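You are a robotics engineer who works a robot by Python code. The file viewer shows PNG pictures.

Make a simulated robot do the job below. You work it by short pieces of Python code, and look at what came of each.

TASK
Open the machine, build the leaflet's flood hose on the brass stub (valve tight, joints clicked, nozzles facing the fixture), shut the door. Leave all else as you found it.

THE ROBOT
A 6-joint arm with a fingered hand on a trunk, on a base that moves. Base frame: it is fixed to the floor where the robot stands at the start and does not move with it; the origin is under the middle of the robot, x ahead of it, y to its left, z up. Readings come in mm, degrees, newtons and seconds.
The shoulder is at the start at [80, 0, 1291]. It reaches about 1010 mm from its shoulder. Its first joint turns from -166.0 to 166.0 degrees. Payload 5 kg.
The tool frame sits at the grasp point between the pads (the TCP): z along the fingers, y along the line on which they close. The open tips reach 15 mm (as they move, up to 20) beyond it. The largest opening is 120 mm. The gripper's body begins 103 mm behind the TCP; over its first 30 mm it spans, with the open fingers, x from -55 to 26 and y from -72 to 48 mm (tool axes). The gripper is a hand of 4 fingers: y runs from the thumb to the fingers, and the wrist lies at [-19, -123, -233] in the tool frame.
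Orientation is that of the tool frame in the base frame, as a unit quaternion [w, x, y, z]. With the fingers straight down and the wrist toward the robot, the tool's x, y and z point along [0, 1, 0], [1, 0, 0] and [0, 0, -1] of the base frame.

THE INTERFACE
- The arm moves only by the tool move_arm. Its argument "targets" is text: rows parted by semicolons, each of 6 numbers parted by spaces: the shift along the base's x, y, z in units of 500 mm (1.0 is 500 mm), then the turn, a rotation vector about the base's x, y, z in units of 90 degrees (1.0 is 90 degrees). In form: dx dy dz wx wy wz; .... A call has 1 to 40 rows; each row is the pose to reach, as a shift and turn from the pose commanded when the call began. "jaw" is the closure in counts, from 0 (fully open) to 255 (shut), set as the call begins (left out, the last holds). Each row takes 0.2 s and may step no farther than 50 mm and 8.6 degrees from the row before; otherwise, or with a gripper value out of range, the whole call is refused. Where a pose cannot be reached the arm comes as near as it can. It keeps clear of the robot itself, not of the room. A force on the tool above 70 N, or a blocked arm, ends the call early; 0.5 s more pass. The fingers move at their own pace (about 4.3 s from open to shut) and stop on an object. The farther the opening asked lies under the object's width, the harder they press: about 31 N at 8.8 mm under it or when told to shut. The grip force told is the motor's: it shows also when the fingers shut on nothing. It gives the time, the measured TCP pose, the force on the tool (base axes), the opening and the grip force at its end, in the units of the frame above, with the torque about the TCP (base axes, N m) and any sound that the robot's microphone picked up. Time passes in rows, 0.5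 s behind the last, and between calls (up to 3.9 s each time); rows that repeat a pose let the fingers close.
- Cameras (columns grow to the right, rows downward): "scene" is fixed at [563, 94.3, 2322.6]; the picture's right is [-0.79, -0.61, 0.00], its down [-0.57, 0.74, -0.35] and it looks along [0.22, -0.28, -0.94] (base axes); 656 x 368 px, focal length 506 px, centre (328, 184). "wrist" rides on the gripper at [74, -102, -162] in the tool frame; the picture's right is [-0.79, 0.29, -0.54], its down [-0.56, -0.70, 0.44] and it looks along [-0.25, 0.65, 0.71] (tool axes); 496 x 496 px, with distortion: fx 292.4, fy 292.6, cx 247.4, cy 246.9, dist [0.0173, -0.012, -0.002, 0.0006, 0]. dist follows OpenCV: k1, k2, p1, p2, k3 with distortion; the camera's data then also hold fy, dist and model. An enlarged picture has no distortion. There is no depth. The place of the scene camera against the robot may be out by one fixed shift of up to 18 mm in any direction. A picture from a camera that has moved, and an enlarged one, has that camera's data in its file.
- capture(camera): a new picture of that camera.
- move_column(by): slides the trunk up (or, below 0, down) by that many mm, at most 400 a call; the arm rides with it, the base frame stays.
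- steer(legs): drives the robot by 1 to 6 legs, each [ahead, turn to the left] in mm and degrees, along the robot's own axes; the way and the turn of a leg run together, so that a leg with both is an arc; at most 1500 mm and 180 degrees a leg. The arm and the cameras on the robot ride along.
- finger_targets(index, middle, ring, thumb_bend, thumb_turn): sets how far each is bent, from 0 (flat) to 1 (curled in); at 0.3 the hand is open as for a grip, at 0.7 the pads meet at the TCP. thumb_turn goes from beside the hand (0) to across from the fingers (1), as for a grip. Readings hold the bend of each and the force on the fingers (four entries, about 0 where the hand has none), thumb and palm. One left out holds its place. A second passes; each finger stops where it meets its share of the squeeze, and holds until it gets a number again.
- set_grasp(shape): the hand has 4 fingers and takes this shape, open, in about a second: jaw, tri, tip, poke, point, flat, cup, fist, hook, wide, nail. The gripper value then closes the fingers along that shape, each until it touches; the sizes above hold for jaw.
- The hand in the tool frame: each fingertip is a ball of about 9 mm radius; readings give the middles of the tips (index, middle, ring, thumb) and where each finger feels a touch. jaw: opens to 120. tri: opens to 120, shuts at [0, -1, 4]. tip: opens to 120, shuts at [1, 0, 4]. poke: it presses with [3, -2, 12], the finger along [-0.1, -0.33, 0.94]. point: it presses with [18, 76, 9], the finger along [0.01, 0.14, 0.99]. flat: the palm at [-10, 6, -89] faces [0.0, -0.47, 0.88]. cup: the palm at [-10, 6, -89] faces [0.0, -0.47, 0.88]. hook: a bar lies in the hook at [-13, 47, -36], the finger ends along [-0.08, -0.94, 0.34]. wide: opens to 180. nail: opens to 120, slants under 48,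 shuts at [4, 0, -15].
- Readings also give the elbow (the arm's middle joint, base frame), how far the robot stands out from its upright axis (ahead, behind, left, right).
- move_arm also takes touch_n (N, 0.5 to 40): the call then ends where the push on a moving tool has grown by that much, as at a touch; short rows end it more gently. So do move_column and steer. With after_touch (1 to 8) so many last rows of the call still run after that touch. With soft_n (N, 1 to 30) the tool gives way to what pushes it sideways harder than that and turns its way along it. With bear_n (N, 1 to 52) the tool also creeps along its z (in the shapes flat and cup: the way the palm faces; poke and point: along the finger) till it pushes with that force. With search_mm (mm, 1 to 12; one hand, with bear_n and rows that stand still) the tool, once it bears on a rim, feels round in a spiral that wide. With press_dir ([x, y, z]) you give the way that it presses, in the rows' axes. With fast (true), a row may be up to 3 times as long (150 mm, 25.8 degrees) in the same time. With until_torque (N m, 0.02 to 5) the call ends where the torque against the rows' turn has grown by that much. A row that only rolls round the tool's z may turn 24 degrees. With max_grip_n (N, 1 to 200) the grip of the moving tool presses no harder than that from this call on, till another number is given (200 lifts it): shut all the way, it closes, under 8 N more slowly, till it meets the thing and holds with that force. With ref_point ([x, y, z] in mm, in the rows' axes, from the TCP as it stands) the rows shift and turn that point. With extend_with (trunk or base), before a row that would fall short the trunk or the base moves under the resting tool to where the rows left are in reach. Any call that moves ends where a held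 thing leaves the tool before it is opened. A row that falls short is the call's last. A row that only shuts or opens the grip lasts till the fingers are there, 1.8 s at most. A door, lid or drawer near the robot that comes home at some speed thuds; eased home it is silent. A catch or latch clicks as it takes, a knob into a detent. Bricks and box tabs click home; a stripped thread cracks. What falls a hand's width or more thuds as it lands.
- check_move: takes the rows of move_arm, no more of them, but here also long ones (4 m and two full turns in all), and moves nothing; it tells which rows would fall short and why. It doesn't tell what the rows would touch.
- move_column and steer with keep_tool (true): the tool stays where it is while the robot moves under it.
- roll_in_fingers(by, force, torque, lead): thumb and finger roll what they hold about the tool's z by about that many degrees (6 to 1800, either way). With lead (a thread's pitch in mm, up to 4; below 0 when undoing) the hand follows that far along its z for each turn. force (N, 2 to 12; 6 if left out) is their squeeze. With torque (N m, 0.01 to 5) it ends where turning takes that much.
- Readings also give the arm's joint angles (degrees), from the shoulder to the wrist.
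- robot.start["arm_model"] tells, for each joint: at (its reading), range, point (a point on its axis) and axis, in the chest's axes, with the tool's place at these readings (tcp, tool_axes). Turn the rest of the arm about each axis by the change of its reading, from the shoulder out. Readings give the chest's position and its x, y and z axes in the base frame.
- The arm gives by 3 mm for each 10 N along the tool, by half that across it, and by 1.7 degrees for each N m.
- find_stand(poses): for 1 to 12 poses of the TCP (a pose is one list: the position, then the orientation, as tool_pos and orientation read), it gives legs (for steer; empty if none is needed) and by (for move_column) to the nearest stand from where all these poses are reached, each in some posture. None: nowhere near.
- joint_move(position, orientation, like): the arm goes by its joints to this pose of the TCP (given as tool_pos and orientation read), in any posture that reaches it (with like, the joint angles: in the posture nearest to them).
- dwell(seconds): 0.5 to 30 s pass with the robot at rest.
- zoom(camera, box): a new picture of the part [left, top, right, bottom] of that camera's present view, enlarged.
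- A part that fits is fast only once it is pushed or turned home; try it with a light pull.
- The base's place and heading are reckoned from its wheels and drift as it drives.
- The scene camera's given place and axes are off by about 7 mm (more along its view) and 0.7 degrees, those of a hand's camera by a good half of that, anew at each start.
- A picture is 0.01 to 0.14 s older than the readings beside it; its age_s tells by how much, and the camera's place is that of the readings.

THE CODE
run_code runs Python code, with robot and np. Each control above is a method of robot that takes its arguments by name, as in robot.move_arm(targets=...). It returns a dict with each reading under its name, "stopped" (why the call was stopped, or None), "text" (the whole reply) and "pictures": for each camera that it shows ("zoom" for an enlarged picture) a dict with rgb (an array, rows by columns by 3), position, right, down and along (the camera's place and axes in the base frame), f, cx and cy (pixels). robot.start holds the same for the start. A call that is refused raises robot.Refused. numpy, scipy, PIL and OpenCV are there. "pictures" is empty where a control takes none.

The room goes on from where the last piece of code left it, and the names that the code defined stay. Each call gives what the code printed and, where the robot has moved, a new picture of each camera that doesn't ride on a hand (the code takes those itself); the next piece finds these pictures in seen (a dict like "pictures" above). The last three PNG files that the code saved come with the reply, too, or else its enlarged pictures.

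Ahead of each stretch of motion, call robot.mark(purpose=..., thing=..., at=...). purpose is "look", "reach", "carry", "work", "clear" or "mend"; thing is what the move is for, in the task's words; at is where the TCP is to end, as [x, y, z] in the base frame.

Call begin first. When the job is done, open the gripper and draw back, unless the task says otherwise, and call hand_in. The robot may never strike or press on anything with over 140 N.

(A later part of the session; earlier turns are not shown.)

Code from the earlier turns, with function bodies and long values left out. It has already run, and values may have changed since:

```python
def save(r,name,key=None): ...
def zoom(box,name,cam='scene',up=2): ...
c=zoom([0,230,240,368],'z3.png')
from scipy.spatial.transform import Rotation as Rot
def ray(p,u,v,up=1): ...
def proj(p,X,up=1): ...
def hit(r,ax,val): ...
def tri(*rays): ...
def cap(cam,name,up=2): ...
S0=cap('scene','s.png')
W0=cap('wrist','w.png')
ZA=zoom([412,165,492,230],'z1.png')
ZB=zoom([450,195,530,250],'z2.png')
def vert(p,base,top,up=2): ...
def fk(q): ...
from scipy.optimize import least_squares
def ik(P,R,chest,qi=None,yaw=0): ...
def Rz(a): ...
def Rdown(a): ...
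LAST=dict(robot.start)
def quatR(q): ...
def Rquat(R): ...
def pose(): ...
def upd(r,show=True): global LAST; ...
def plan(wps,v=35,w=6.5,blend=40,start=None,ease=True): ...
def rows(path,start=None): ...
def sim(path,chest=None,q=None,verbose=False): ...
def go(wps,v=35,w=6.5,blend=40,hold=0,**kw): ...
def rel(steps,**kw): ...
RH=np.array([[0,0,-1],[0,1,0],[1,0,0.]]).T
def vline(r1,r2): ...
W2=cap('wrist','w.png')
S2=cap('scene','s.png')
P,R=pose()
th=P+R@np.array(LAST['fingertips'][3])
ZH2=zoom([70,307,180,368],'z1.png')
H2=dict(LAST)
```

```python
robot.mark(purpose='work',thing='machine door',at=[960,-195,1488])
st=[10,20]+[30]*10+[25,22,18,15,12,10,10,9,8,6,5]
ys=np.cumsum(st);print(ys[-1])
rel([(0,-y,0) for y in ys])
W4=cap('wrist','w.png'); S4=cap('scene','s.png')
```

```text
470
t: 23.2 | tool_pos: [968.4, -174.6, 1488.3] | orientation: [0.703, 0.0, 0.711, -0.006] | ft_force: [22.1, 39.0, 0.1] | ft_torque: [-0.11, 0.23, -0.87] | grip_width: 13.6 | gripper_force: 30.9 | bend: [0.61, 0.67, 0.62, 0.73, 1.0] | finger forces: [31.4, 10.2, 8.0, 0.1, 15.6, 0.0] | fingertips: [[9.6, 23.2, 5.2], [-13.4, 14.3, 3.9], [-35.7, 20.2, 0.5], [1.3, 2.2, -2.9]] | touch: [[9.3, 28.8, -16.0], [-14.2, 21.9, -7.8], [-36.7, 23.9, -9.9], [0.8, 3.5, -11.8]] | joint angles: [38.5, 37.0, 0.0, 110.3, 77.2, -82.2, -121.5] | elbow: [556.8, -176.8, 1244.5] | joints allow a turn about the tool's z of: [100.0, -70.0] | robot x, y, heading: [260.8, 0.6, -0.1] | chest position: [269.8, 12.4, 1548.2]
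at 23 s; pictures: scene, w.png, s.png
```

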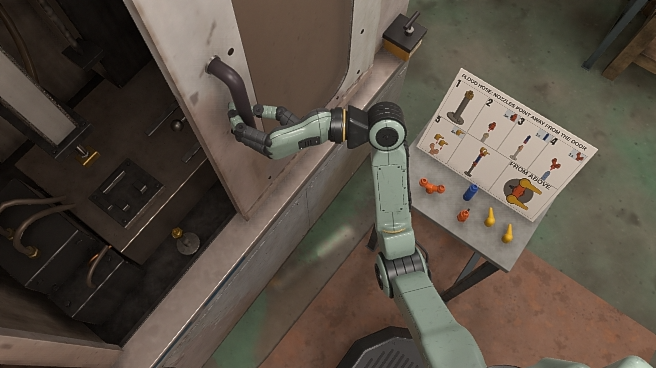

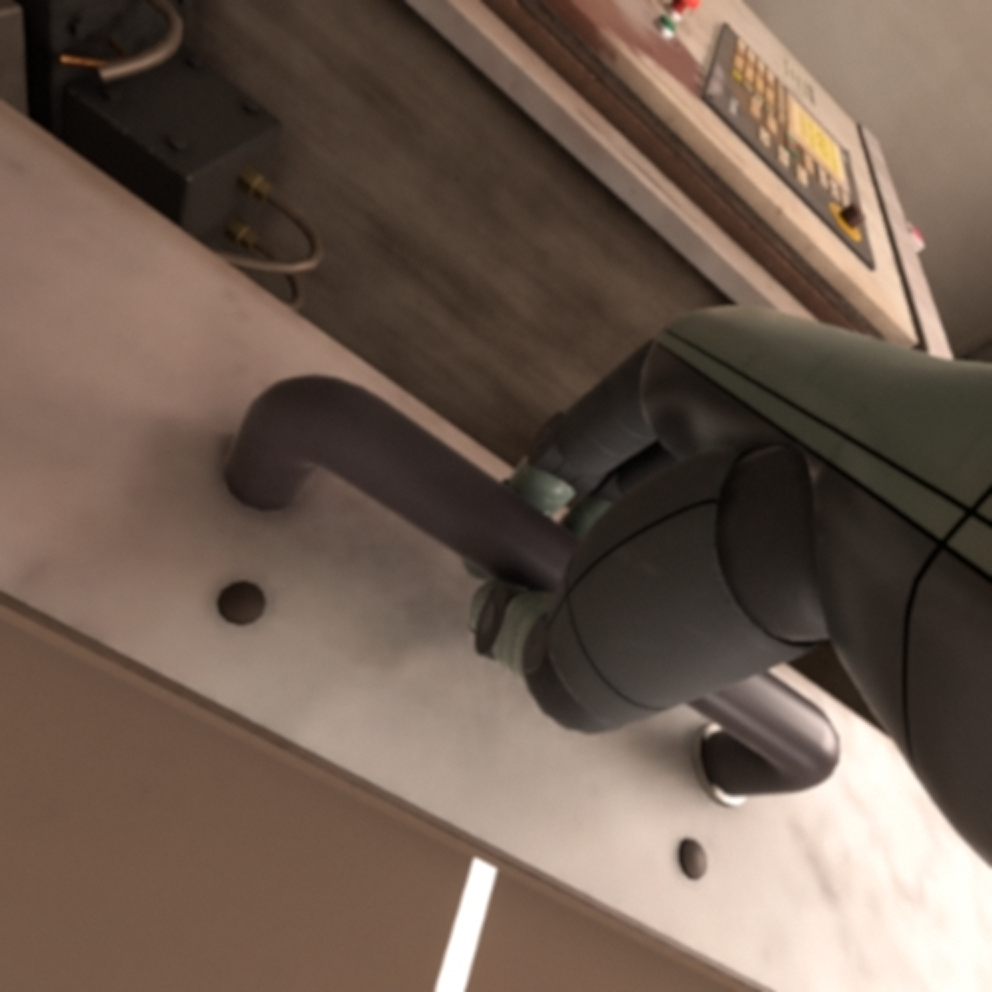

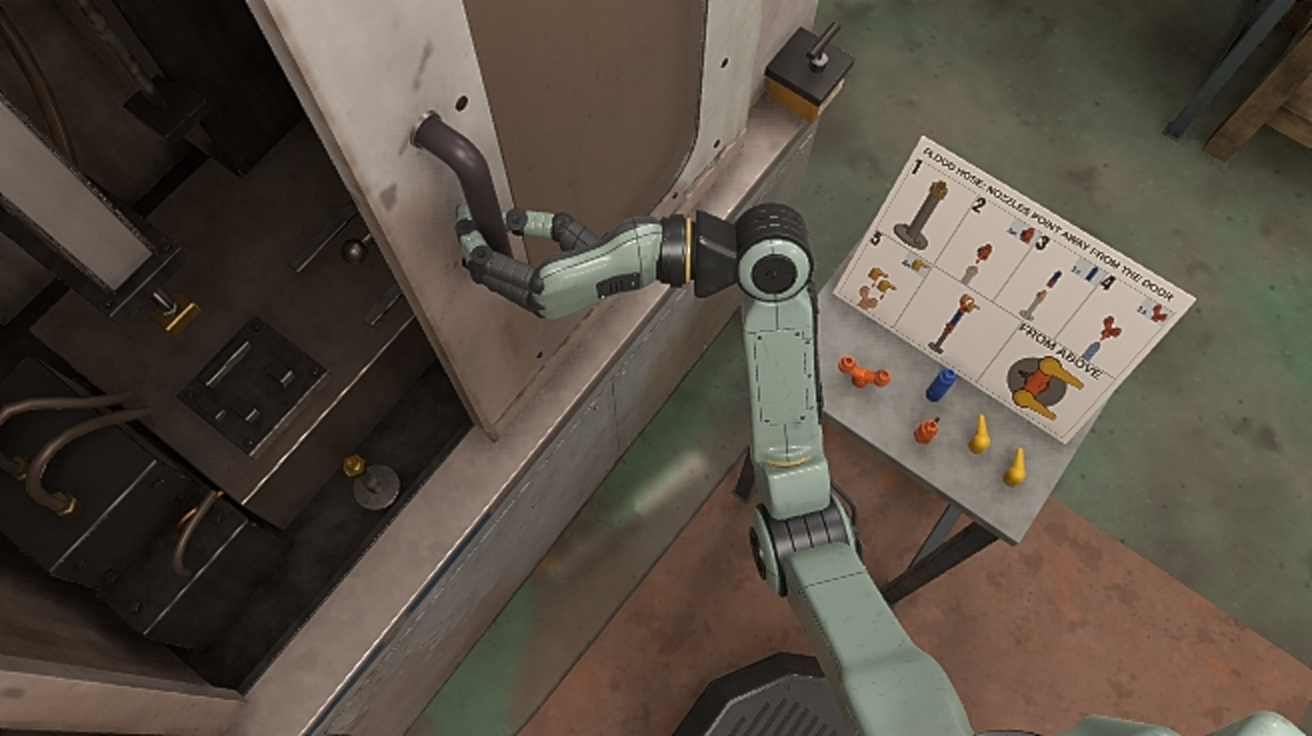

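```python
robot.mark(purpose='clear',thing='door handle',at=[850,-170,1480])
rel([(0,10,0),(0,22,0),(0,32,0),(-1,39,0),(-2,42,0),(-4,43,0),(-6,43,0)],jaw=100)
ZS1=zoom([130,205,240,267],'z1.png'); ZS2=zoom([60,130,230,280],'z2.png')
```

```text
t: 25.1 | tool_pos: [947.0, -158.6, 1489.5] | orientation: [0.707, -0.002, 0.707, 0.001] | ft_force: [-0.3, -0.2, 1.3] | ft_torque: [0.02, -0.01, 0.02] | grip_width: 73.3 | gripper_force: 0.0 | bend: [0.44, 0.46, 0.45, 0.47, 0.99] | finger forces: [0.1, 0.0, 0.0, 0.0, 0.0, 0.1] | fingertips: [[7.8, 48.7, 4.3], [-13.9, 45.4, 5.1], [-35.7, 46.3, 0.1], [-0.1, -47.2, 2.9]] | joint angles: [36.8, 34.4, 0.0, 115.6, 76.2, -82.2, -119.1] | elbow: [550.4, -160.0, 1232.6] | joints allow a turn about the tool's z of: [90.0, -60.0] | robot x, y, heading: [260.8, 0.6, -0.2] | chest position: [261.8, -2.8, 1547.3]
at 25 s; pictures: scene, z1.png, z2.png
```

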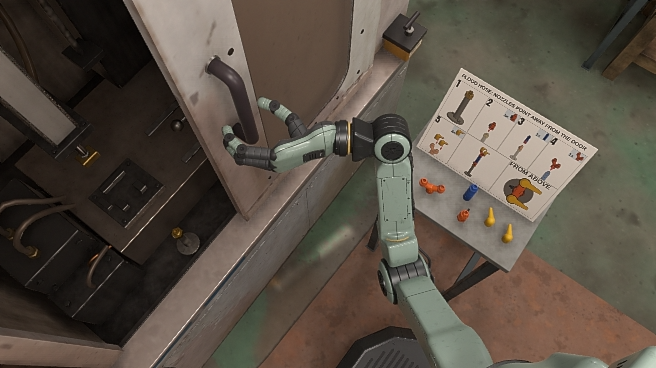

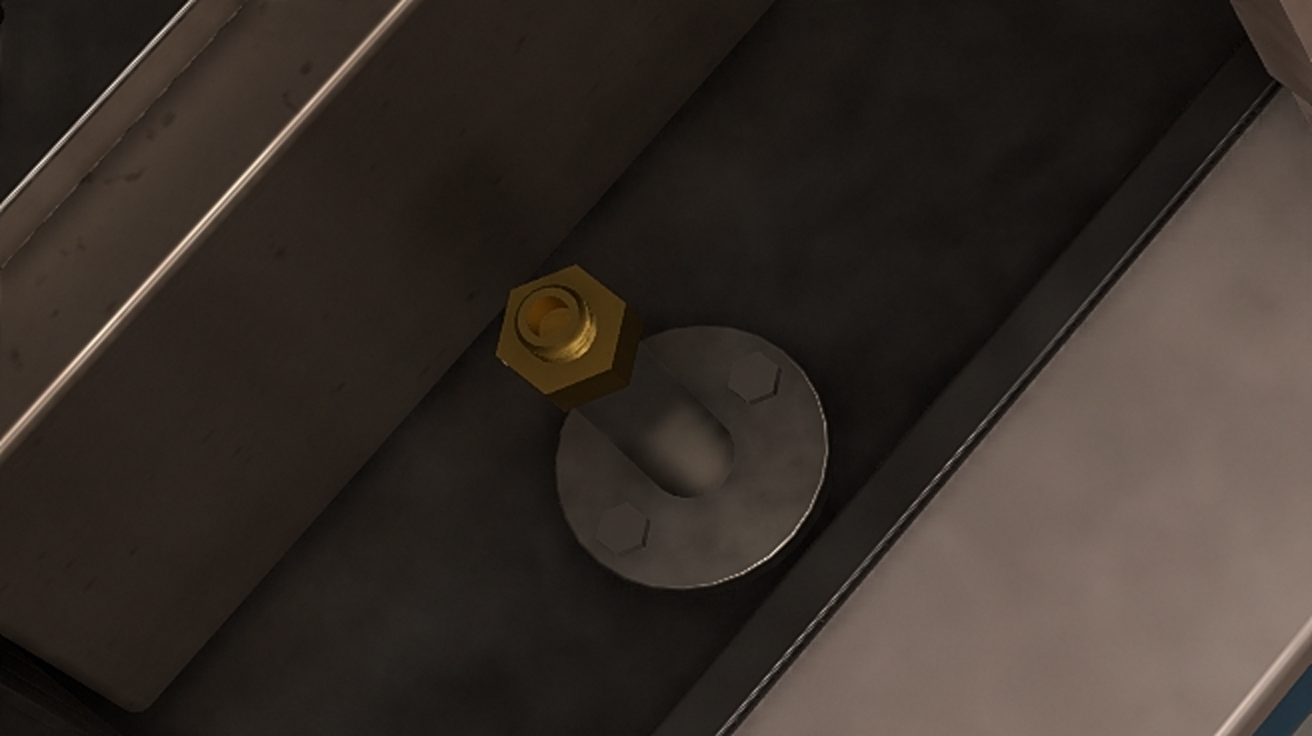

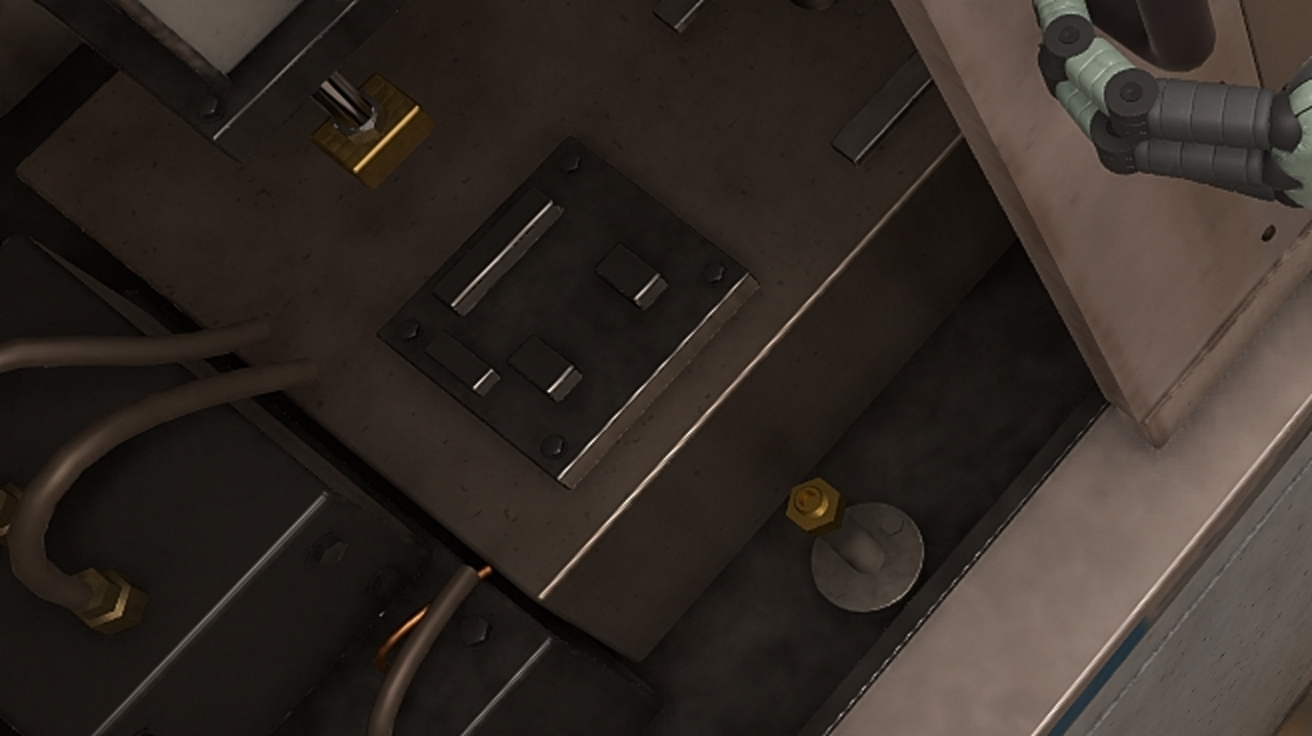

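```python
for z0 in (900,920,940,960):
    B=hit(ray(ZS1,692,457,2),2,z0); T,e=tri((B,np.array([0,0,1.])),ray(ZS1,548,315,2)); Hx,e2=tri((B,np.array([0,0,1.])),ray(ZS1,561,330,2))
    hx=[hit(ray(ZS1,*q,2),2,Hx[2]) for q in [(576,264),(625,303),(611,370),(546,395),(497,356),(511,289)]]
    print(B,T,e,Hx[2],[round(np.linalg.norm(hx[i]-hx[i+3]),1) for i in range(3)])
def wcam(P,R):
    P0,R0=np.array(robot.start['tool_pos']),quatR(robot.start['orientation'])
    p=dict(W0);p['position']=P+R@np.array([74,-102,-162.])
    for k in('right','down','along'): p[k]=R@R0.T@W0[k]
    return p
from scipy.spatial.transform import Slerp
def slerp(Ra,Rb,t): return Slerp([0,1],Rot.from_matrix([Ra,Rb]))(t).as_matrix()
Rm=slerp(RH,Rdown(-20),0.8)
wps=[((865,-165,1480),RH),((760,-250,1290),Rm),((600,-430,1110),Rdown(-100)),((515,-500,1000),Rdown(-160))]
path=plan(wps,w=7.5)
q=sim(path,verbose=True)
for p,r in path: print(p.round(0),proj(wcam(p,r),[1095,58,1030]).round(0),proj(wcam(p,r),[515,-508,890]).round(0))
```

```text
[1099.55   58.39  900.  ] [1099.51   57.9  1026.73] [0.49, 0.49] 1015.227739192752 [np.float64(30.6), np.float64(30.1), np.float64(30.8)]
[1092.     58.89  920.  ] [1091.97   58.41 1044.95] [0.48, 0.48] 1033.6077794121702 [np.float64(30.1), np.float64(29.7), np.float64(30.4)]
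[1084.46   59.4   940.  ] [1084.43   58.93 1063.17] [0.47, 0.47] 1051.9878196315883 [np.float64(29.7), np.float64(29.2), np.float64(30.0)]
[1076.92   59.9   960.  ] [1076.89   59.44 1081.38] [0.47, 0.47] 1070.3678598510076 [np.float64(29.3), np.float64(28.8), np.float64(29.5)]
[ 939. -159. 1489.] [  38.   34.    0.  117.   77.  -83. -118.] 0.0 elb [ 549. -162. 1230.] wr [ 706. -283. 1508.]
[ 917. -161. 1486.] [  39.   33.    0.  120.   78.  -84. -117.] 0.0 elb [ 536. -163. 1222.] wr [ 684. -285. 1506.]
[ 886. -164. 1481.] [  42.   30.    0.  124.   80.  -85. -115.] 0.0 elb [ 517. -163. 1211.] wr [ 652. -285. 1501.]
[ 864. -168. 1472.] [  44.   27.    0.  128.   80.  -85. -111.] 0.0 elb [ 500. -158. 1201.] wr [ 626. -281. 1494.]
[ 854. -174. 1460.] [  45.   25.    0.  131.   76.  -84. -104.] 0.0 elb [ 487. -148. 1191.] wr [ 610. -270. 1487.]
[ 847. -180. 1447.] [ 45.  22.   0. 134.  72. -83. -98.] 0.0 elb [ 477. -138. 1183.] wr [ 597. -258. 1480.]
[ 839. -186. 1433.] [ 45.  20.   0. 137.  67. -83. -91.] 0.0 elb [ 468. -129. 1177.] wr [ 586. -247. 1476.]
[ 832. -192. 1420.] [ 45.  19.   0. 139.  62. -83. -84.] 0.0 elb [ 461. -121. 1172.] wr [ 577. -236. 1473.]
[ 824. -198. 1406.] [ 44.  18.   0. 141.  56. -84. -77.] 0.0 elb [ 456. -114. 1168.] wr [ 570. -225. 1471.]
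[ 817. -204. 1393.] [ 44.  17.   0. 143.  51. -86. -70.] 0.0 elb [ 453. -109. 1166.] wr [ 565. -216. 1471.]
[ 809. -210. 1379.] [ 43.  16.   0. 144.  46. -88. -63.] 0.0 elb [ 452. -106. 1164.] wr [ 562. -209. 1471.]
[ 802. -216. 1366.] [ 42.  16.   0. 145.  41. -90. -56.] 0.0 elb [ 452. -103. 1164.] wr [ 561. -203. 1473.]
[ 795. -222. 1353.] [ 42.  16.   0. 145.  37. -93. -50.] 0.0 elb [ 454. -103. 1164.] wr [ 561. -198. 1474.]
[ 787. -228. 1339.] [ 41.  17.   0. 146.  32. -96. -44.] 0.0 elb [ 457. -103. 1165.] wr [ 564. -196. 1477.]
[ 780. -234. 1326.] [  41.   17.    0.  145.   29. -100.  -39.] 0.0 elb [ 461. -105. 1167.] wr [ 568. -196. 1479.]
[ 772. -240. 1312.] [  40.   18.    0.  144.   25. -103.  -34.] 0.0 elb [ 465. -107. 1169.] wr [ 573. -199. 1480.]
[ 765. -247. 1299.] [  40.   18.    0.  143.   22. -107.  -29.] 0.0 elb [ 468. -110. 1170.] wr [ 578. -203. 1481.]
[ 755. -256. 1285.] [  40.   18.    0.  143.   19. -108.  -25.] 0.0 elb [ 464. -107. 1168.] wr [ 579. -205. 1476.]
[ 744. -268. 1272.] [  41.   16.    0.  143.   14. -106.  -21.] 0.0 elb [ 454.  -99. 1163.] wr [ 576. -204. 1465.]
[ 732. -282. 1258.] [  41.   14.    0.  143.    9. -105.  -17.] 0.0 elb [ 442.  -90. 1158.] wr [ 572. -203. 1453.]
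[ 719. -296. 1244.] [  41.   12.    0.  142.    4. -103.  -13.] 0.0 elb [ 432.  -82. 1153.] wr [ 570. -203. 1442.]
[ 707. -309. 1231.] [  41.   10.    0.  142.   -0. -101.   -9.] 0.0 elb [ 424.  -75. 1150.] wr [ 570. -205. 1431.]
[ 695. -323. 1217.] [  42.    9.    0.  140.   -5. -100.   -4.] 0.0 elb [ 417.  -70. 1148.] wr [ 572. -208. 1420.]
[ 683. -337. 1203.] [ 42.   8.   0. 139.  -9. -99.   1.] 0.0 elb [ 412.  -66. 1147.] wr [ 574. -213. 1410.]
[ 671. -350. 1190.] [ 43.   7.   0. 137. -13. -99.   6.] 0.0 elb [ 409.  -65. 1146.] wr [ 578. -220. 1400.]
[ 659. -364. 1176.] [ 43.   7.   0. 135. -17. -99.  12.] 0.0 elb [ 408.  -65. 1146.] wr [ 582. -229. 1390.]
[ 647. -378. 1162.] [ 44.   8.   0. 132. -20. -99.  17.] 0.0 elb [ 408.  -67. 1146.] wr [ 586. -241. 1380.]
[ 634. -391. 1149.] [  45.    8.    0.  129.  -23. -100.   22.] 0.0 elb [ 409.  -71. 1147.] wr [ 591. -255. 1370.]
[ 622. -405. 1135.] [  47.    9.    0.  126.  -25. -101.   28.] 0.0 elb [ 411.  -76. 1148.] wr [ 595. -271. 1361.]
[ 610. -419. 1121.] [  48.   10.    0.  123.  -27. -102.   33.] 0.0 elb [ 414.  -83. 1150.] wr [ 599. -288. 1351.]
[ 599. -430. 1108.] [  49.   11.    0.  119.  -30. -103.   39.] 0.0 elb [ 416.  -89. 1152.] wr [ 604. -304. 1340.]
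[ 588. -440. 1094.] [  50.   11.    0.  116.  -32. -104.   45.] 0.0 elb [ 418.  -93. 1153.] wr [ 609. -318. 1327.]
[ 577. -449. 1080.] [  50.   12.    0.  112.  -35. -104.   51.] 0.0 elb [ 420.  -97. 1154.] wr [ 614. -330. 1313.]
[ 566. -458. 1067.] [  51.   13.    0.  108.  -37. -105.   58.] 0.0 elb [ 423. -103. 1156.] wr [ 618. -345. 1300.]
[ 556. -466. 1053.] [  52.   14.    0.  104.  -38. -106.   64.] 0.0 elb [ 426. -111. 1159.] wr [ 622. -361. 1286.]
[ 545. -475. 1039.] [  53.   16.    0.  100.  -39. -107.   71.] 0.0 elb [ 430. -120. 1163.] wr [ 625. -379. 1272.]
[ 535. -484. 1025.] [  54.   17.    0.   95.  -39. -108.   78.] 0.0 elb [ 434. -131. 1167.] wr [ 626. -399. 1258.]
[ 524. -492. 1012.] [  56.   19.    0.   90.  -39. -109.   84.] 0.0 elb [ 437. -143. 1173.] wr [ 626. -420. 1245.]
[ 518. -498. 1003.] [  57.   21.    0.   86.  -39. -110.   89.] 0.0 elb [ 440. -152. 1177.] wr [ 624. -434. 1236.]
[ 515. -500. 1000.] [  57.   21.    0.   85.  -39. -110.   91.] 0.0 elb [ 441. -156. 1178.] wr [ 624. -440. 1233.]
n 40 maxerr 0.0 qmin [  38.    7.    0.   85.  -39. -110. -118.] qmax [ 57.  34.   0. 146.  80. -83.  91.]
[ 939. -159. 1489.] [-78.  -7.] [457. 394.]
[ 917. -161. 1486.] [-72.  12.] [472. 392.]
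[ 886. -164. 1481.] [-63.  38.] [496. 384.]
[ 864. -168. 1472.] [-58.  59.] [527. 352.]
[ 854. -174. 1460.] [-54.  75.] [563. 295.]
[ 847. -180. 1447.] [-48.  89.] [606. 226.]
[ 839. -186. 1433.] [-41. 101.] [654. 148.]
[ 832. -192. 1420.] [-32. 110.] [701.  58.]
[ 824. -198. 1406.] [-22. 117.] [691. -12.]
[ 817. -204. 1393.] [-13. 121.] [155. 311.]
[ 809. -210. 1379.] [ -5. 123.] [-7823.  7604.]
[ 802. -216. 1366.] [  2. 122.] [-643079.  705395.]
[ 795. -222. 1353.] [  8. 120.] [ 1.83e+08 -2.38e+08]
[ 787. -228. 1339.] [ 12. 115.] [ 46320. -70717.]
[ 780. -234. 1326.] [ 13. 109.] [ 1732. -2479.]
[ 772. -240. 1312.] [ 12. 101.] [152. 457.]
[ 765. -247. 1299.] [ 6. 91.] [ 74. 724.]
[ 755. -256. 1285.] [-17.  73.] [114. 711.]
[ 744. -268. 1272.] [-65.  49.] [152. 663.]
[ 732. -282. 1258.] [-132.   21.] [182. 614.]
[ 719. -296. 1244.] [-200.    3.] [203. 568.]
[ 707. -309. 1231.] [-162.   47.] [219. 526.]
[ 695. -323. 1217.] [943. 524.] [230. 490.]
[ 683. -337. 1203.] [18622.  6347.] [237. 458.]
[ 671. -350. 1190.] [1634472.  406629.] [240. 429.]
[ 659. -364. 1176.] [-5.32e+08 -8.30e+07] [241. 404.]
[ 647. -378. 1162.] [-180528.   -9543.] [240. 382.]
[ 634. -391. 1149.] [-9523.   814.] [237. 363.]
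[ 622. -405. 1135.] [-829.  441.] [233. 347.]
[ 610. -419. 1121.] [387. 195.] [228. 333.]
[ 599. -430. 1108.] [638.  47.] [221. 323.]
[ 588. -440. 1094.] [665. -52.] [214. 316.]
[ 577. -449. 1080.] [ 621. -122.] [206. 311.]
[ 566. -458. 1067.] [ 557. -177.] [198. 308.]
[ 556. -466. 1053.] [ 486. -222.] [191. 309.]
[ 545. -475. 1039.] [ 410. -251.] [185. 312.]
[ 535. -484. 1025.] [ 329. -236.] [181. 318.]
[ 524. -492. 1012.] [259. -81.] [179. 326.]
[ 518. -498. 1003.] [250. 253.] [179. 333.]
[ 515. -500. 1000.] [270. 482.] [180. 335.]
at 25 s; pictures: none, as the robot has not moved
```

```python
robot.mark(purpose='reach',thing='valve',at=[515,-508,890])
Rm=slerp(RH,Rdown(-20),0.8)
wps=[((870,-165,1480),RH),((785,-270,1290),Rm),((640,-390,1130),Rdown(-80))]
path=plan(wps,w=7.5); sim(path)
go(wps,w=7.5)
upd(robot.set_grasp(shape='tip'))
W5=cap('wrist','w.png'); H5=dict(LAST)
```

```text
n 30 maxerr 0.0 qmin [  38.    9.    0.  117.  -20. -105. -118.] qmax [ 46.  34.   0. 142.  80. -82.  24.]
t: 31.7 | tool_pos: [640.3, -391.7, 1130.5] | orientation: [-0.003, 0.996, 0.086, -0.001] | ft_force: [-0.3, 0.6, 0.0] | ft_torque: [0.0, 0.0, 0.02] | grip_width: 72.5 | gripper_force: 0.0 | bend: [0.45, 0.46, 0.45, 0.47, 0.99] | finger forces: [0.1, 0.1, 0.0, 0.0, 0.1, 0.1] | fingertips: [[8.2, 46.5, 4.9], [-13.9, 45.4, 5.1], [-35.8, 46.0, 0.3], [-0.1, -47.2, 2.9]] | joint angles: [46.4, 9.6, 0.0, 125.0, -19.7, -102.1, 23.6] | elbow: [415.8, -81.7, 1149.4] | joints allow a turn about the tool's z of: [30.0, -90.0] | robot x, y, heading: [260.8, 0.6, -0.2] | chest position: [261.9, -3.1, 1547.3]
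t: 32.6 | tool_pos: [640.5, -391.6, 1130.6] | orientation: [-0.003, 0.996, 0.087, -0.003] | ft_force: [-0.2, 0.1, -0.7] | ft_torque: [-0.02, -0.02, -0.01] | grip_width: 110.9 | gripper_force: 0.1 | bend: [0.32, 0.9, 0.92, 0.34, 0.98] | finger forces: [0.0, 0.0, 0.1, 0.0, 0.0, 0.0] | fingertips: [[0.8, 64.5, 4.6], [-11.5, -3.7, -49.3], [-32.1, -9.1, -59.9], [-0.3, -68.6, 2.3]] | joint angles: [46.4, 9.6, 0.0, 125.0, -19.7, -102.1, 23.6] | elbow: [415.8, -81.7, 1149.4] | robot x, y, heading: [260.8, 0.6, -0.2] | chest position: [261.9, -3.1, 1547.3]
at 33 s; pictures: scene, w.png
```

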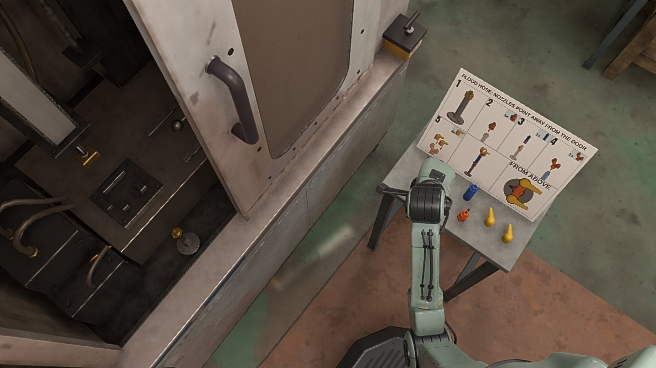

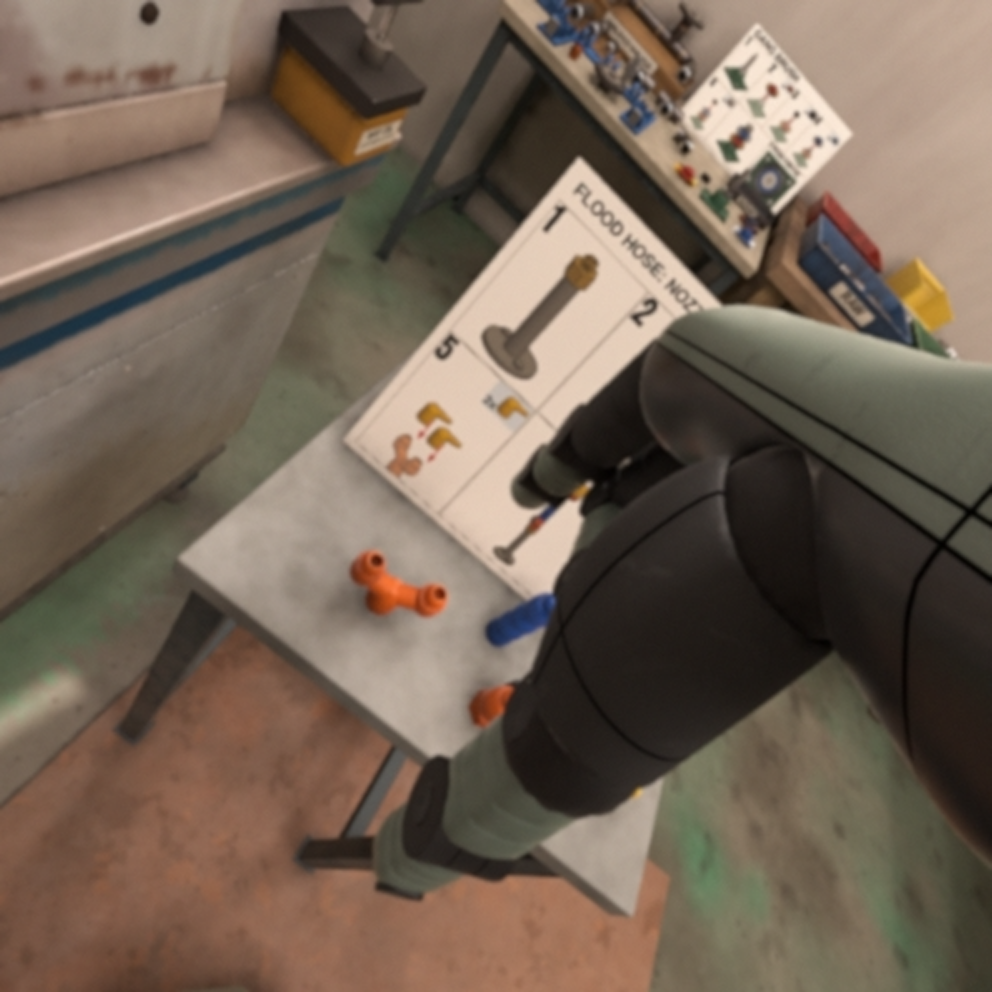

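```python
Z5a=zoom([160,255,280,375],'z1.png','wrist'); Z5b=zoom([75,190,195,310],'z2.png','wrist')
wps=[((520,-500,985),Rdown(-160))]
sim(plan(wps,w=7.5))
go(wps,w=7.5,jaw=130)
W6=cap('wrist','w.png'); H6=dict(LAST)
```

```text
n 13 maxerr 0.0 qmin [  46.   10.    0.   82.  -39. -108.   25.] qmax [  57.   21.    0.  125.  -21. -102.   93.]
t: 38.9 | tool_pos: [519.2, -498.9, 985.6] | orientation: [0.002, 0.819, -0.574, 0.0] | ft_force: [0.5, 0.1, 0.1] | ft_torque: [0.0, -0.02, 0.0] | grip_width: 57.8 | gripper_force: 0.0 | bend: [0.5, 0.93, 0.95, 0.51, 1.0] | finger forces: [0.0, 0.0, 0.1, 0.0, 0.0, 0.0] | fingertips: [[0.4, 38.5, 5.3], [-11.7, -4.2, -55.3], [-33.7, -8.5, -65.2], [0.3, -39.0, 3.8]] | joint angles: [56.5, 20.9, 0.0, 81.6, -38.3, -107.9, 93.1] | elbow: [441.2, -152.6, 1178.5] | joints allow a turn about the tool's z of: [10.0, -210.0] | robot x, y, heading: [260.8, 0.6, -0.2] | chest position: [261.8, -3.1, 1547.3]
at 39 s; pictures: scene, z1.png, z2.png, w.png
```

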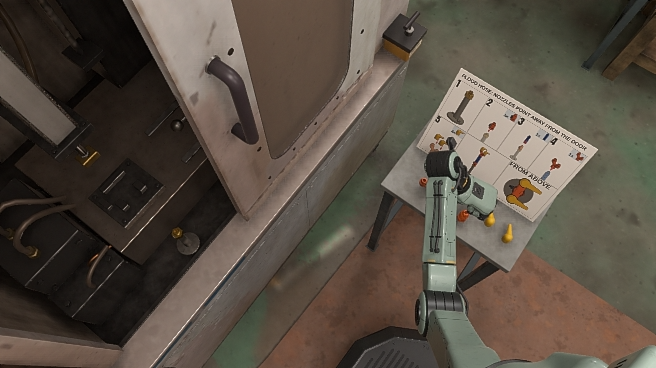

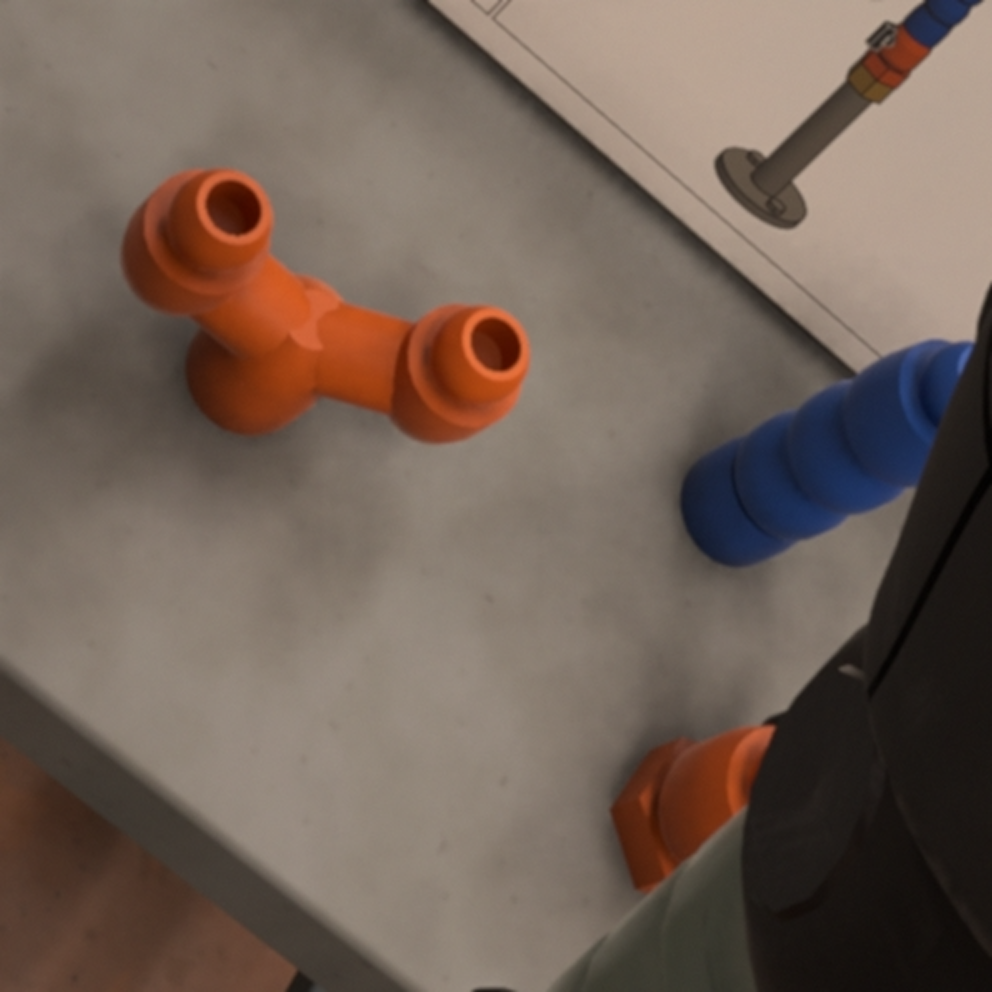

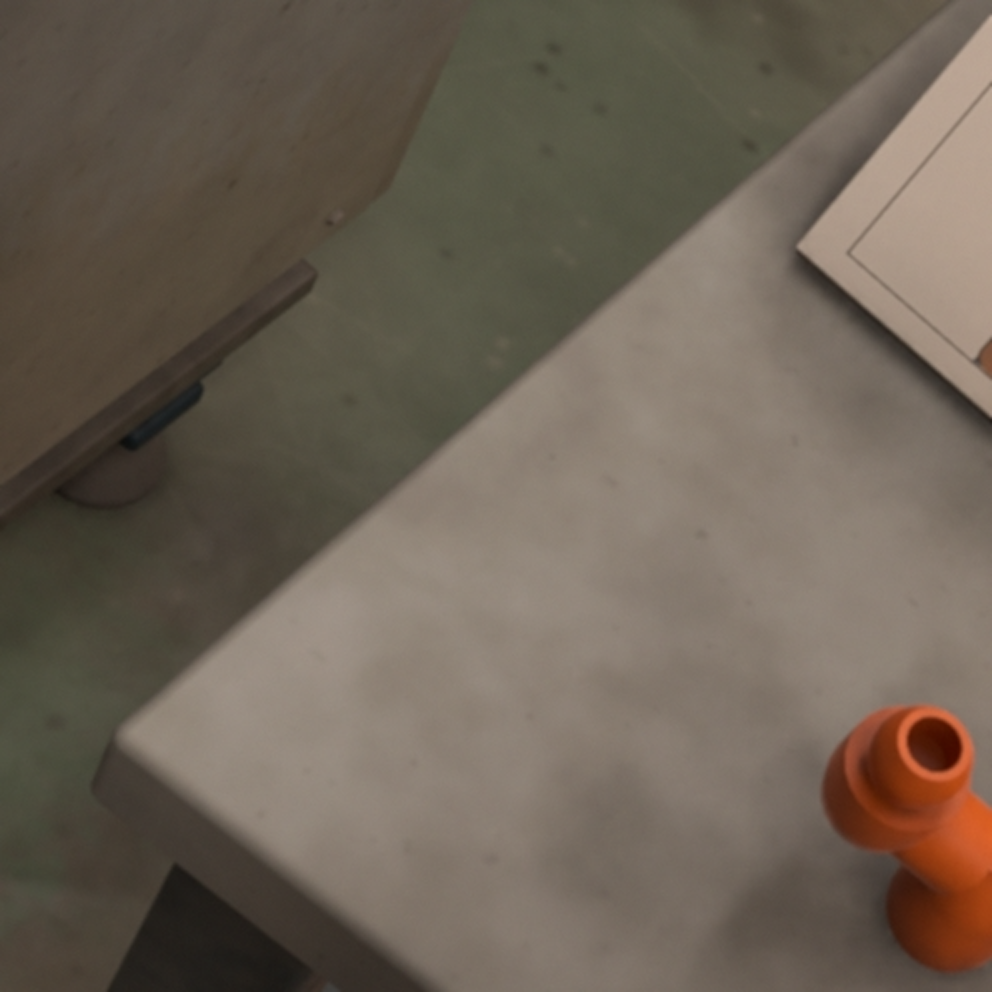

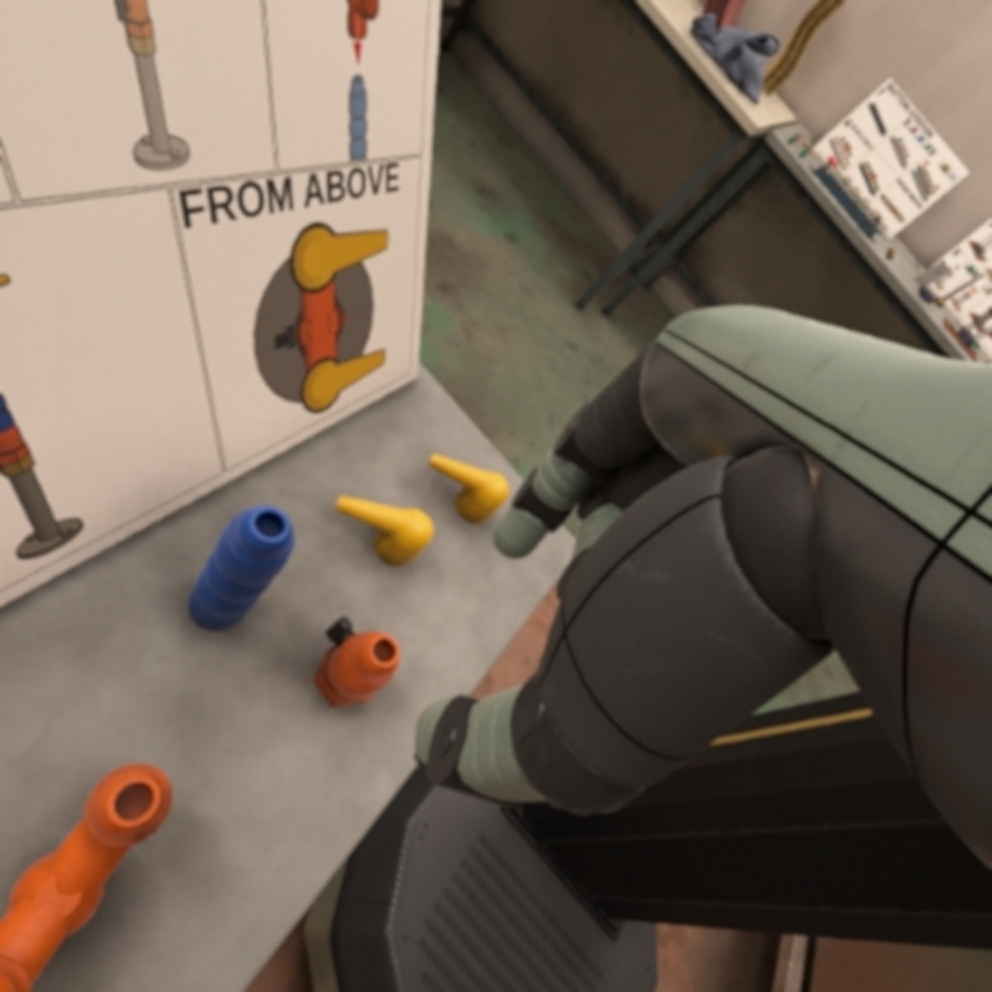

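```python
Z6a=zoom([137,290,220,373],'z1.png','wrist'); Z6b=zoom([160,175,280,295],'z2.png','wrist'); Z6c=zoom([10,245,190,425],'z3.png','wrist')
```

```text
at 39 s; pictures: z1.png, z2.png, z3.png
```

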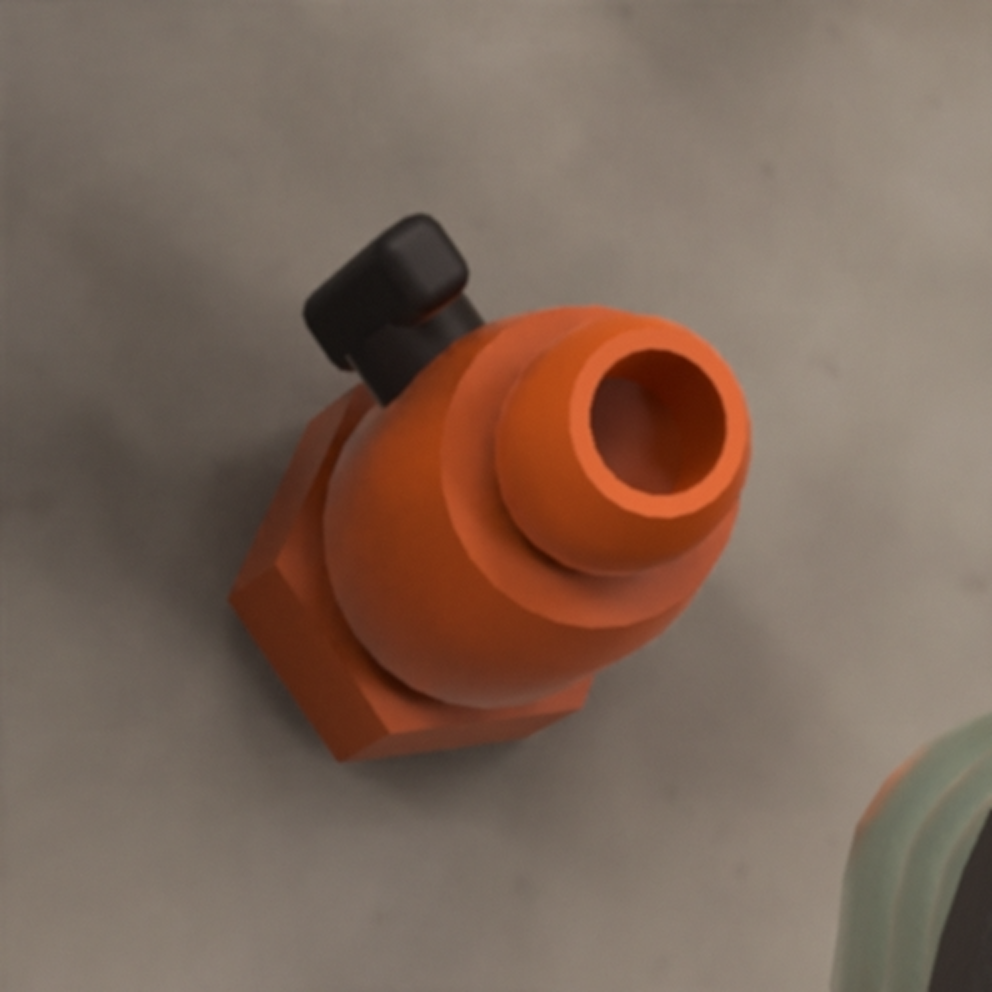

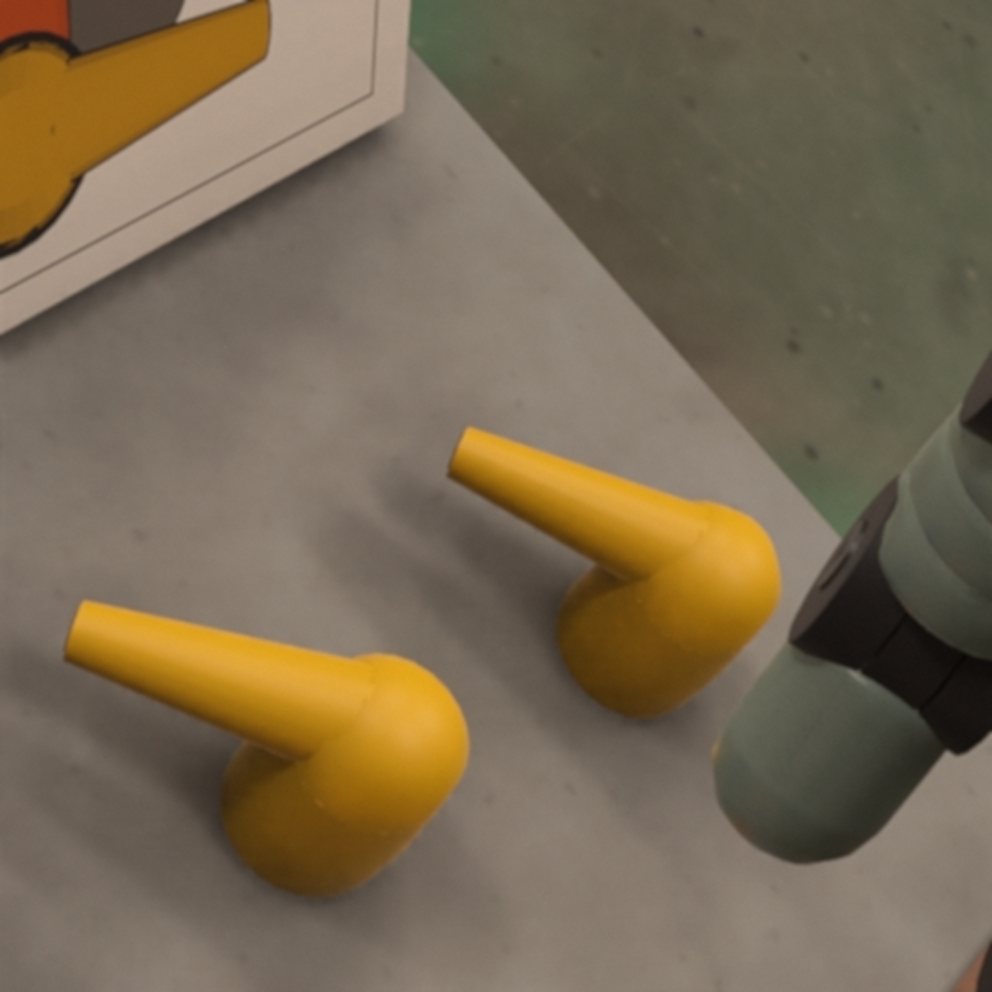

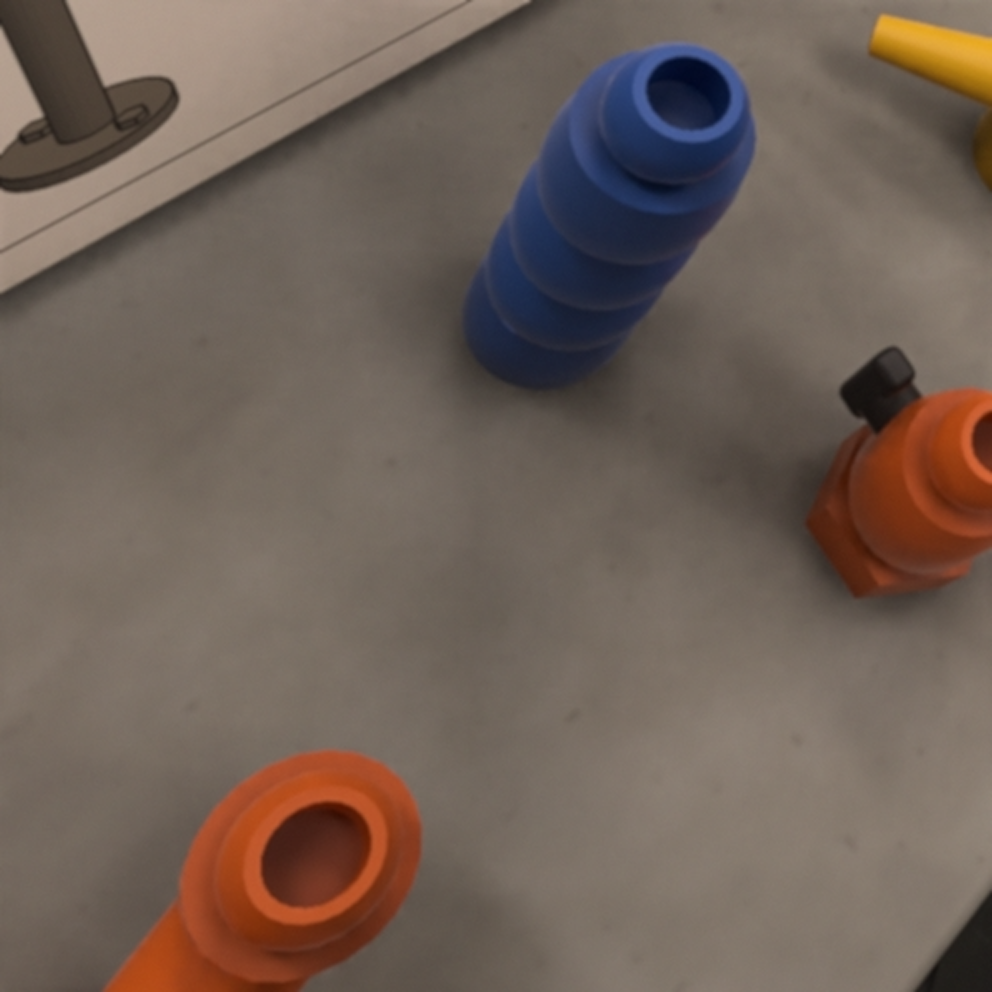

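```python
ZL=zoom([400,60,510,160],'z1.png')
OBS=[] # (name, pic, uv, viewkey)
VIEW={}
def view(k,H): VIEW[k]=(np.array(H['tool_pos'],float),quatR(H['orientation']))
view(2,H2);view(5,H5);view(6,H6)
def ob(p,k,**kw):
    for n,uv in kw.items(): OBS.append((n,ray(p,*uv,2),k,max(0.8/p['f'],0.0003)))
ob(ZA,'S',YL=(341,174),YR=(544,249),hose=(914,245),valve=(814,539))
ob(ZB,'S',valve=(333,236),t1=(667,174),t2=(923,395),BR=(1228,362),BRi=(1213,322),lev=(373,194))
ob(S0,'S',BL=(833,293),TL=(922,136),b1=(150,596),b2=(21,555),TC=(763,369))
ob(W2,2,b1=(172,691),b2=(535,874))
ob(Z5a,5,YL=(234,208),YR=(496,345));ob(Z5b,5,BL=(797,248),TC=(116,740));ob(W5,5,TL=(580,157))
ob(Z6a,6,valve=(658,421),lev=(425,262));ob(Z6b,6,t1=(76,630),t2=(459,451),BR=(403,113),BRi=(373,93));ob(Z6c,6,hose=(688,93),YR=(317,856))
FIX=[] # (tool point, view of tool, ray, cam, sigma mm)
FIX.append((np.array(H6['fingertips'][0]),6,ray(Z6b,803,775,2),6,0.8))
FIX.append((np.array(H2['fingertips'][3]),2,ray(ZH2,555,268,2),'S',1.0))
def corr(r,k,x,vk):
    o,d=r
    if k=='S': return o+x[0:3],Rot.from_rotvec(x[3:6],degrees=True).apply(d)
    P,R=VIEW[k]
    o=o+R@x[6:9]; d=Rot.from_rotvec(R@x[9:12],degrees=True).apply(d)
    if k in vk:
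        i=12+6*vk.index(k); o=o+x[i:i+3]; d=Rot.from_rotvec(x[i+3:i+6],degrees=True).apply(d)
    return o,d
def bundle(show=True):
    global XB,VK,PTS
    VK=list(VIEW);names=sorted({o[0] for o in OBS if len({p[2] for p in OBS if p[0]==o[0]})>1})
    X0=np.array([tri(*[o[1] for o in OBS if o[0]==n])[0] for n in names])
    nb=12+6*len(VK);sig=np.r_[[10]*3,[.5]*3,[2.5]*3,[.3]*3,np.tile([.4]*3+[.08]*3,len(VK))]
    def f(x,dbg=False):
        res=[x[:nb]/sig];X=x[nb:].reshape(-1,3)
        for n,r,k,s in OBS:
            if n not in names: continue
            o,d=corr(r,k,x,VK);v=X[names.index(n)]-o;e=np.cross(v,d);res.append(e/np.hypot(s*np.linalg.norm(v),0.25))
            if dbg and np.linalg.norm(e)>0.8: print(' res',n,k,round(np.linalg.norm(e),2))
        for t,kv,r,k,s in FIX:
            o,d=corr(r,k,x,[]);e=np.cross(VIEW[kv][0]+VIEW[kv][1]@t-o,d);res.append(e/s)
            if dbg: print(' fix',k,round(np.linalg.norm(e),2))
        return np.concatenate(res)
    s=least_squares(f,np.r_[np.zeros(nb),X0.ravel()]);XB=s.x;sd=np.sqrt(np.diag(np.linalg.inv(s.jac.T@s.jac)))
    PTS=dict(zip(names,XB[nb:].reshape(-1,3)))
    if show:
        f(XB,True);print('scene',XB[:6],sd[:6]);print('wrist',XB[6:12],sd[6:12])
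        for i,n in enumerate(names): print(n,PTS[n],sd[nb+3*i:nb+3*i+3])
def cray(p,k,u,v): return corr(ray(p,u,v,2),k,XB,VK)
bundle()
V=PTS['valve']
# hex corners -> table height
for z in (850,855,860):
    h=[hit(cray(Z6a,6,*q),2,z) for q in [(229,600),(339,762),(530,737)]];print(z,h[0]+h[2]-h[1],np.linalg.norm(h[0]-h[1]))
ax=(V,np.array([0,0,1.]))
print('shoulder',tri(ax,cray(Z6a,6,591,467)),'ball',tri(ax,cray(Z6a,6,622,445)),'lever',PTS['lev']-V)
```

```text
res b2 S 1.17
 res TC S 1.31
 fix 6 0.56
 fix S 0.78
scene [-4.24  0.07  0.55 -0.03  0.06  0.44] [4.67 5.17 4.68 0.24 0.21 0.18]
wrist [-2.95  2.41  3.88 -0.42  0.16 -0.06] [1.16 1.36 1.35 0.23 0.21 0.23]
BL [ 756.55 -618.98  857.02] [ 2.06  8.3  11.3 ]
BR [ 337.73 -626.58  859.8 ] [1.59 1.25 2.71]
BRi [ 345.89 -630.11  865.25] [1.59 1.24 2.68]
TC [ 762.75 -428.12  899.2 ] [14.2  30.91 82.74]
TL [ 759.89 -767.01 1119.24] [2.07 4.73 3.71]
YL [ 667.18 -514.97  909.99] [1.   2.58 4.91]
YR [ 613.16 -530.66  908.73] [0.96 1.08 2.42]
b1 [ 987.52  267.66 1419.89] [2.38 1.19 1.38]
b2 [ 987.89  268.   1613.6 ] [1.87 1.13 1.67]
hose [ 537.22 -574.78  945.38] [1.3  1.04 2.21]
lev [ 511.72 -529.2   887.8 ] [1.17 0.94 2.21]
t1 [ 461.45 -581.13  871.51] [1.34 1.03 2.43]
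t2 [ 389.3  -571.87  871.63] [1.43 1.07 2.4 ]
valve [ 513.71 -509.18  903.27] [1.1  0.9  1.97]
850 [ 511.9  -508.44  850.  ] 15.988493169146544
855 [ 514.05 -508.84  855.  ] 15.716459442054772
860 [ 516.19 -509.24  860.  ] 15.444425714963014
shoulder (array([ 513.73, -509.11,  890.52]), [0.07, 0.07]) ball (array([ 513.72, -509.17,  896.6 ]), [0.01, 0.01]) lever [ -1.99 -20.02 -15.47]
at 39 s; pictures: z1.png
```

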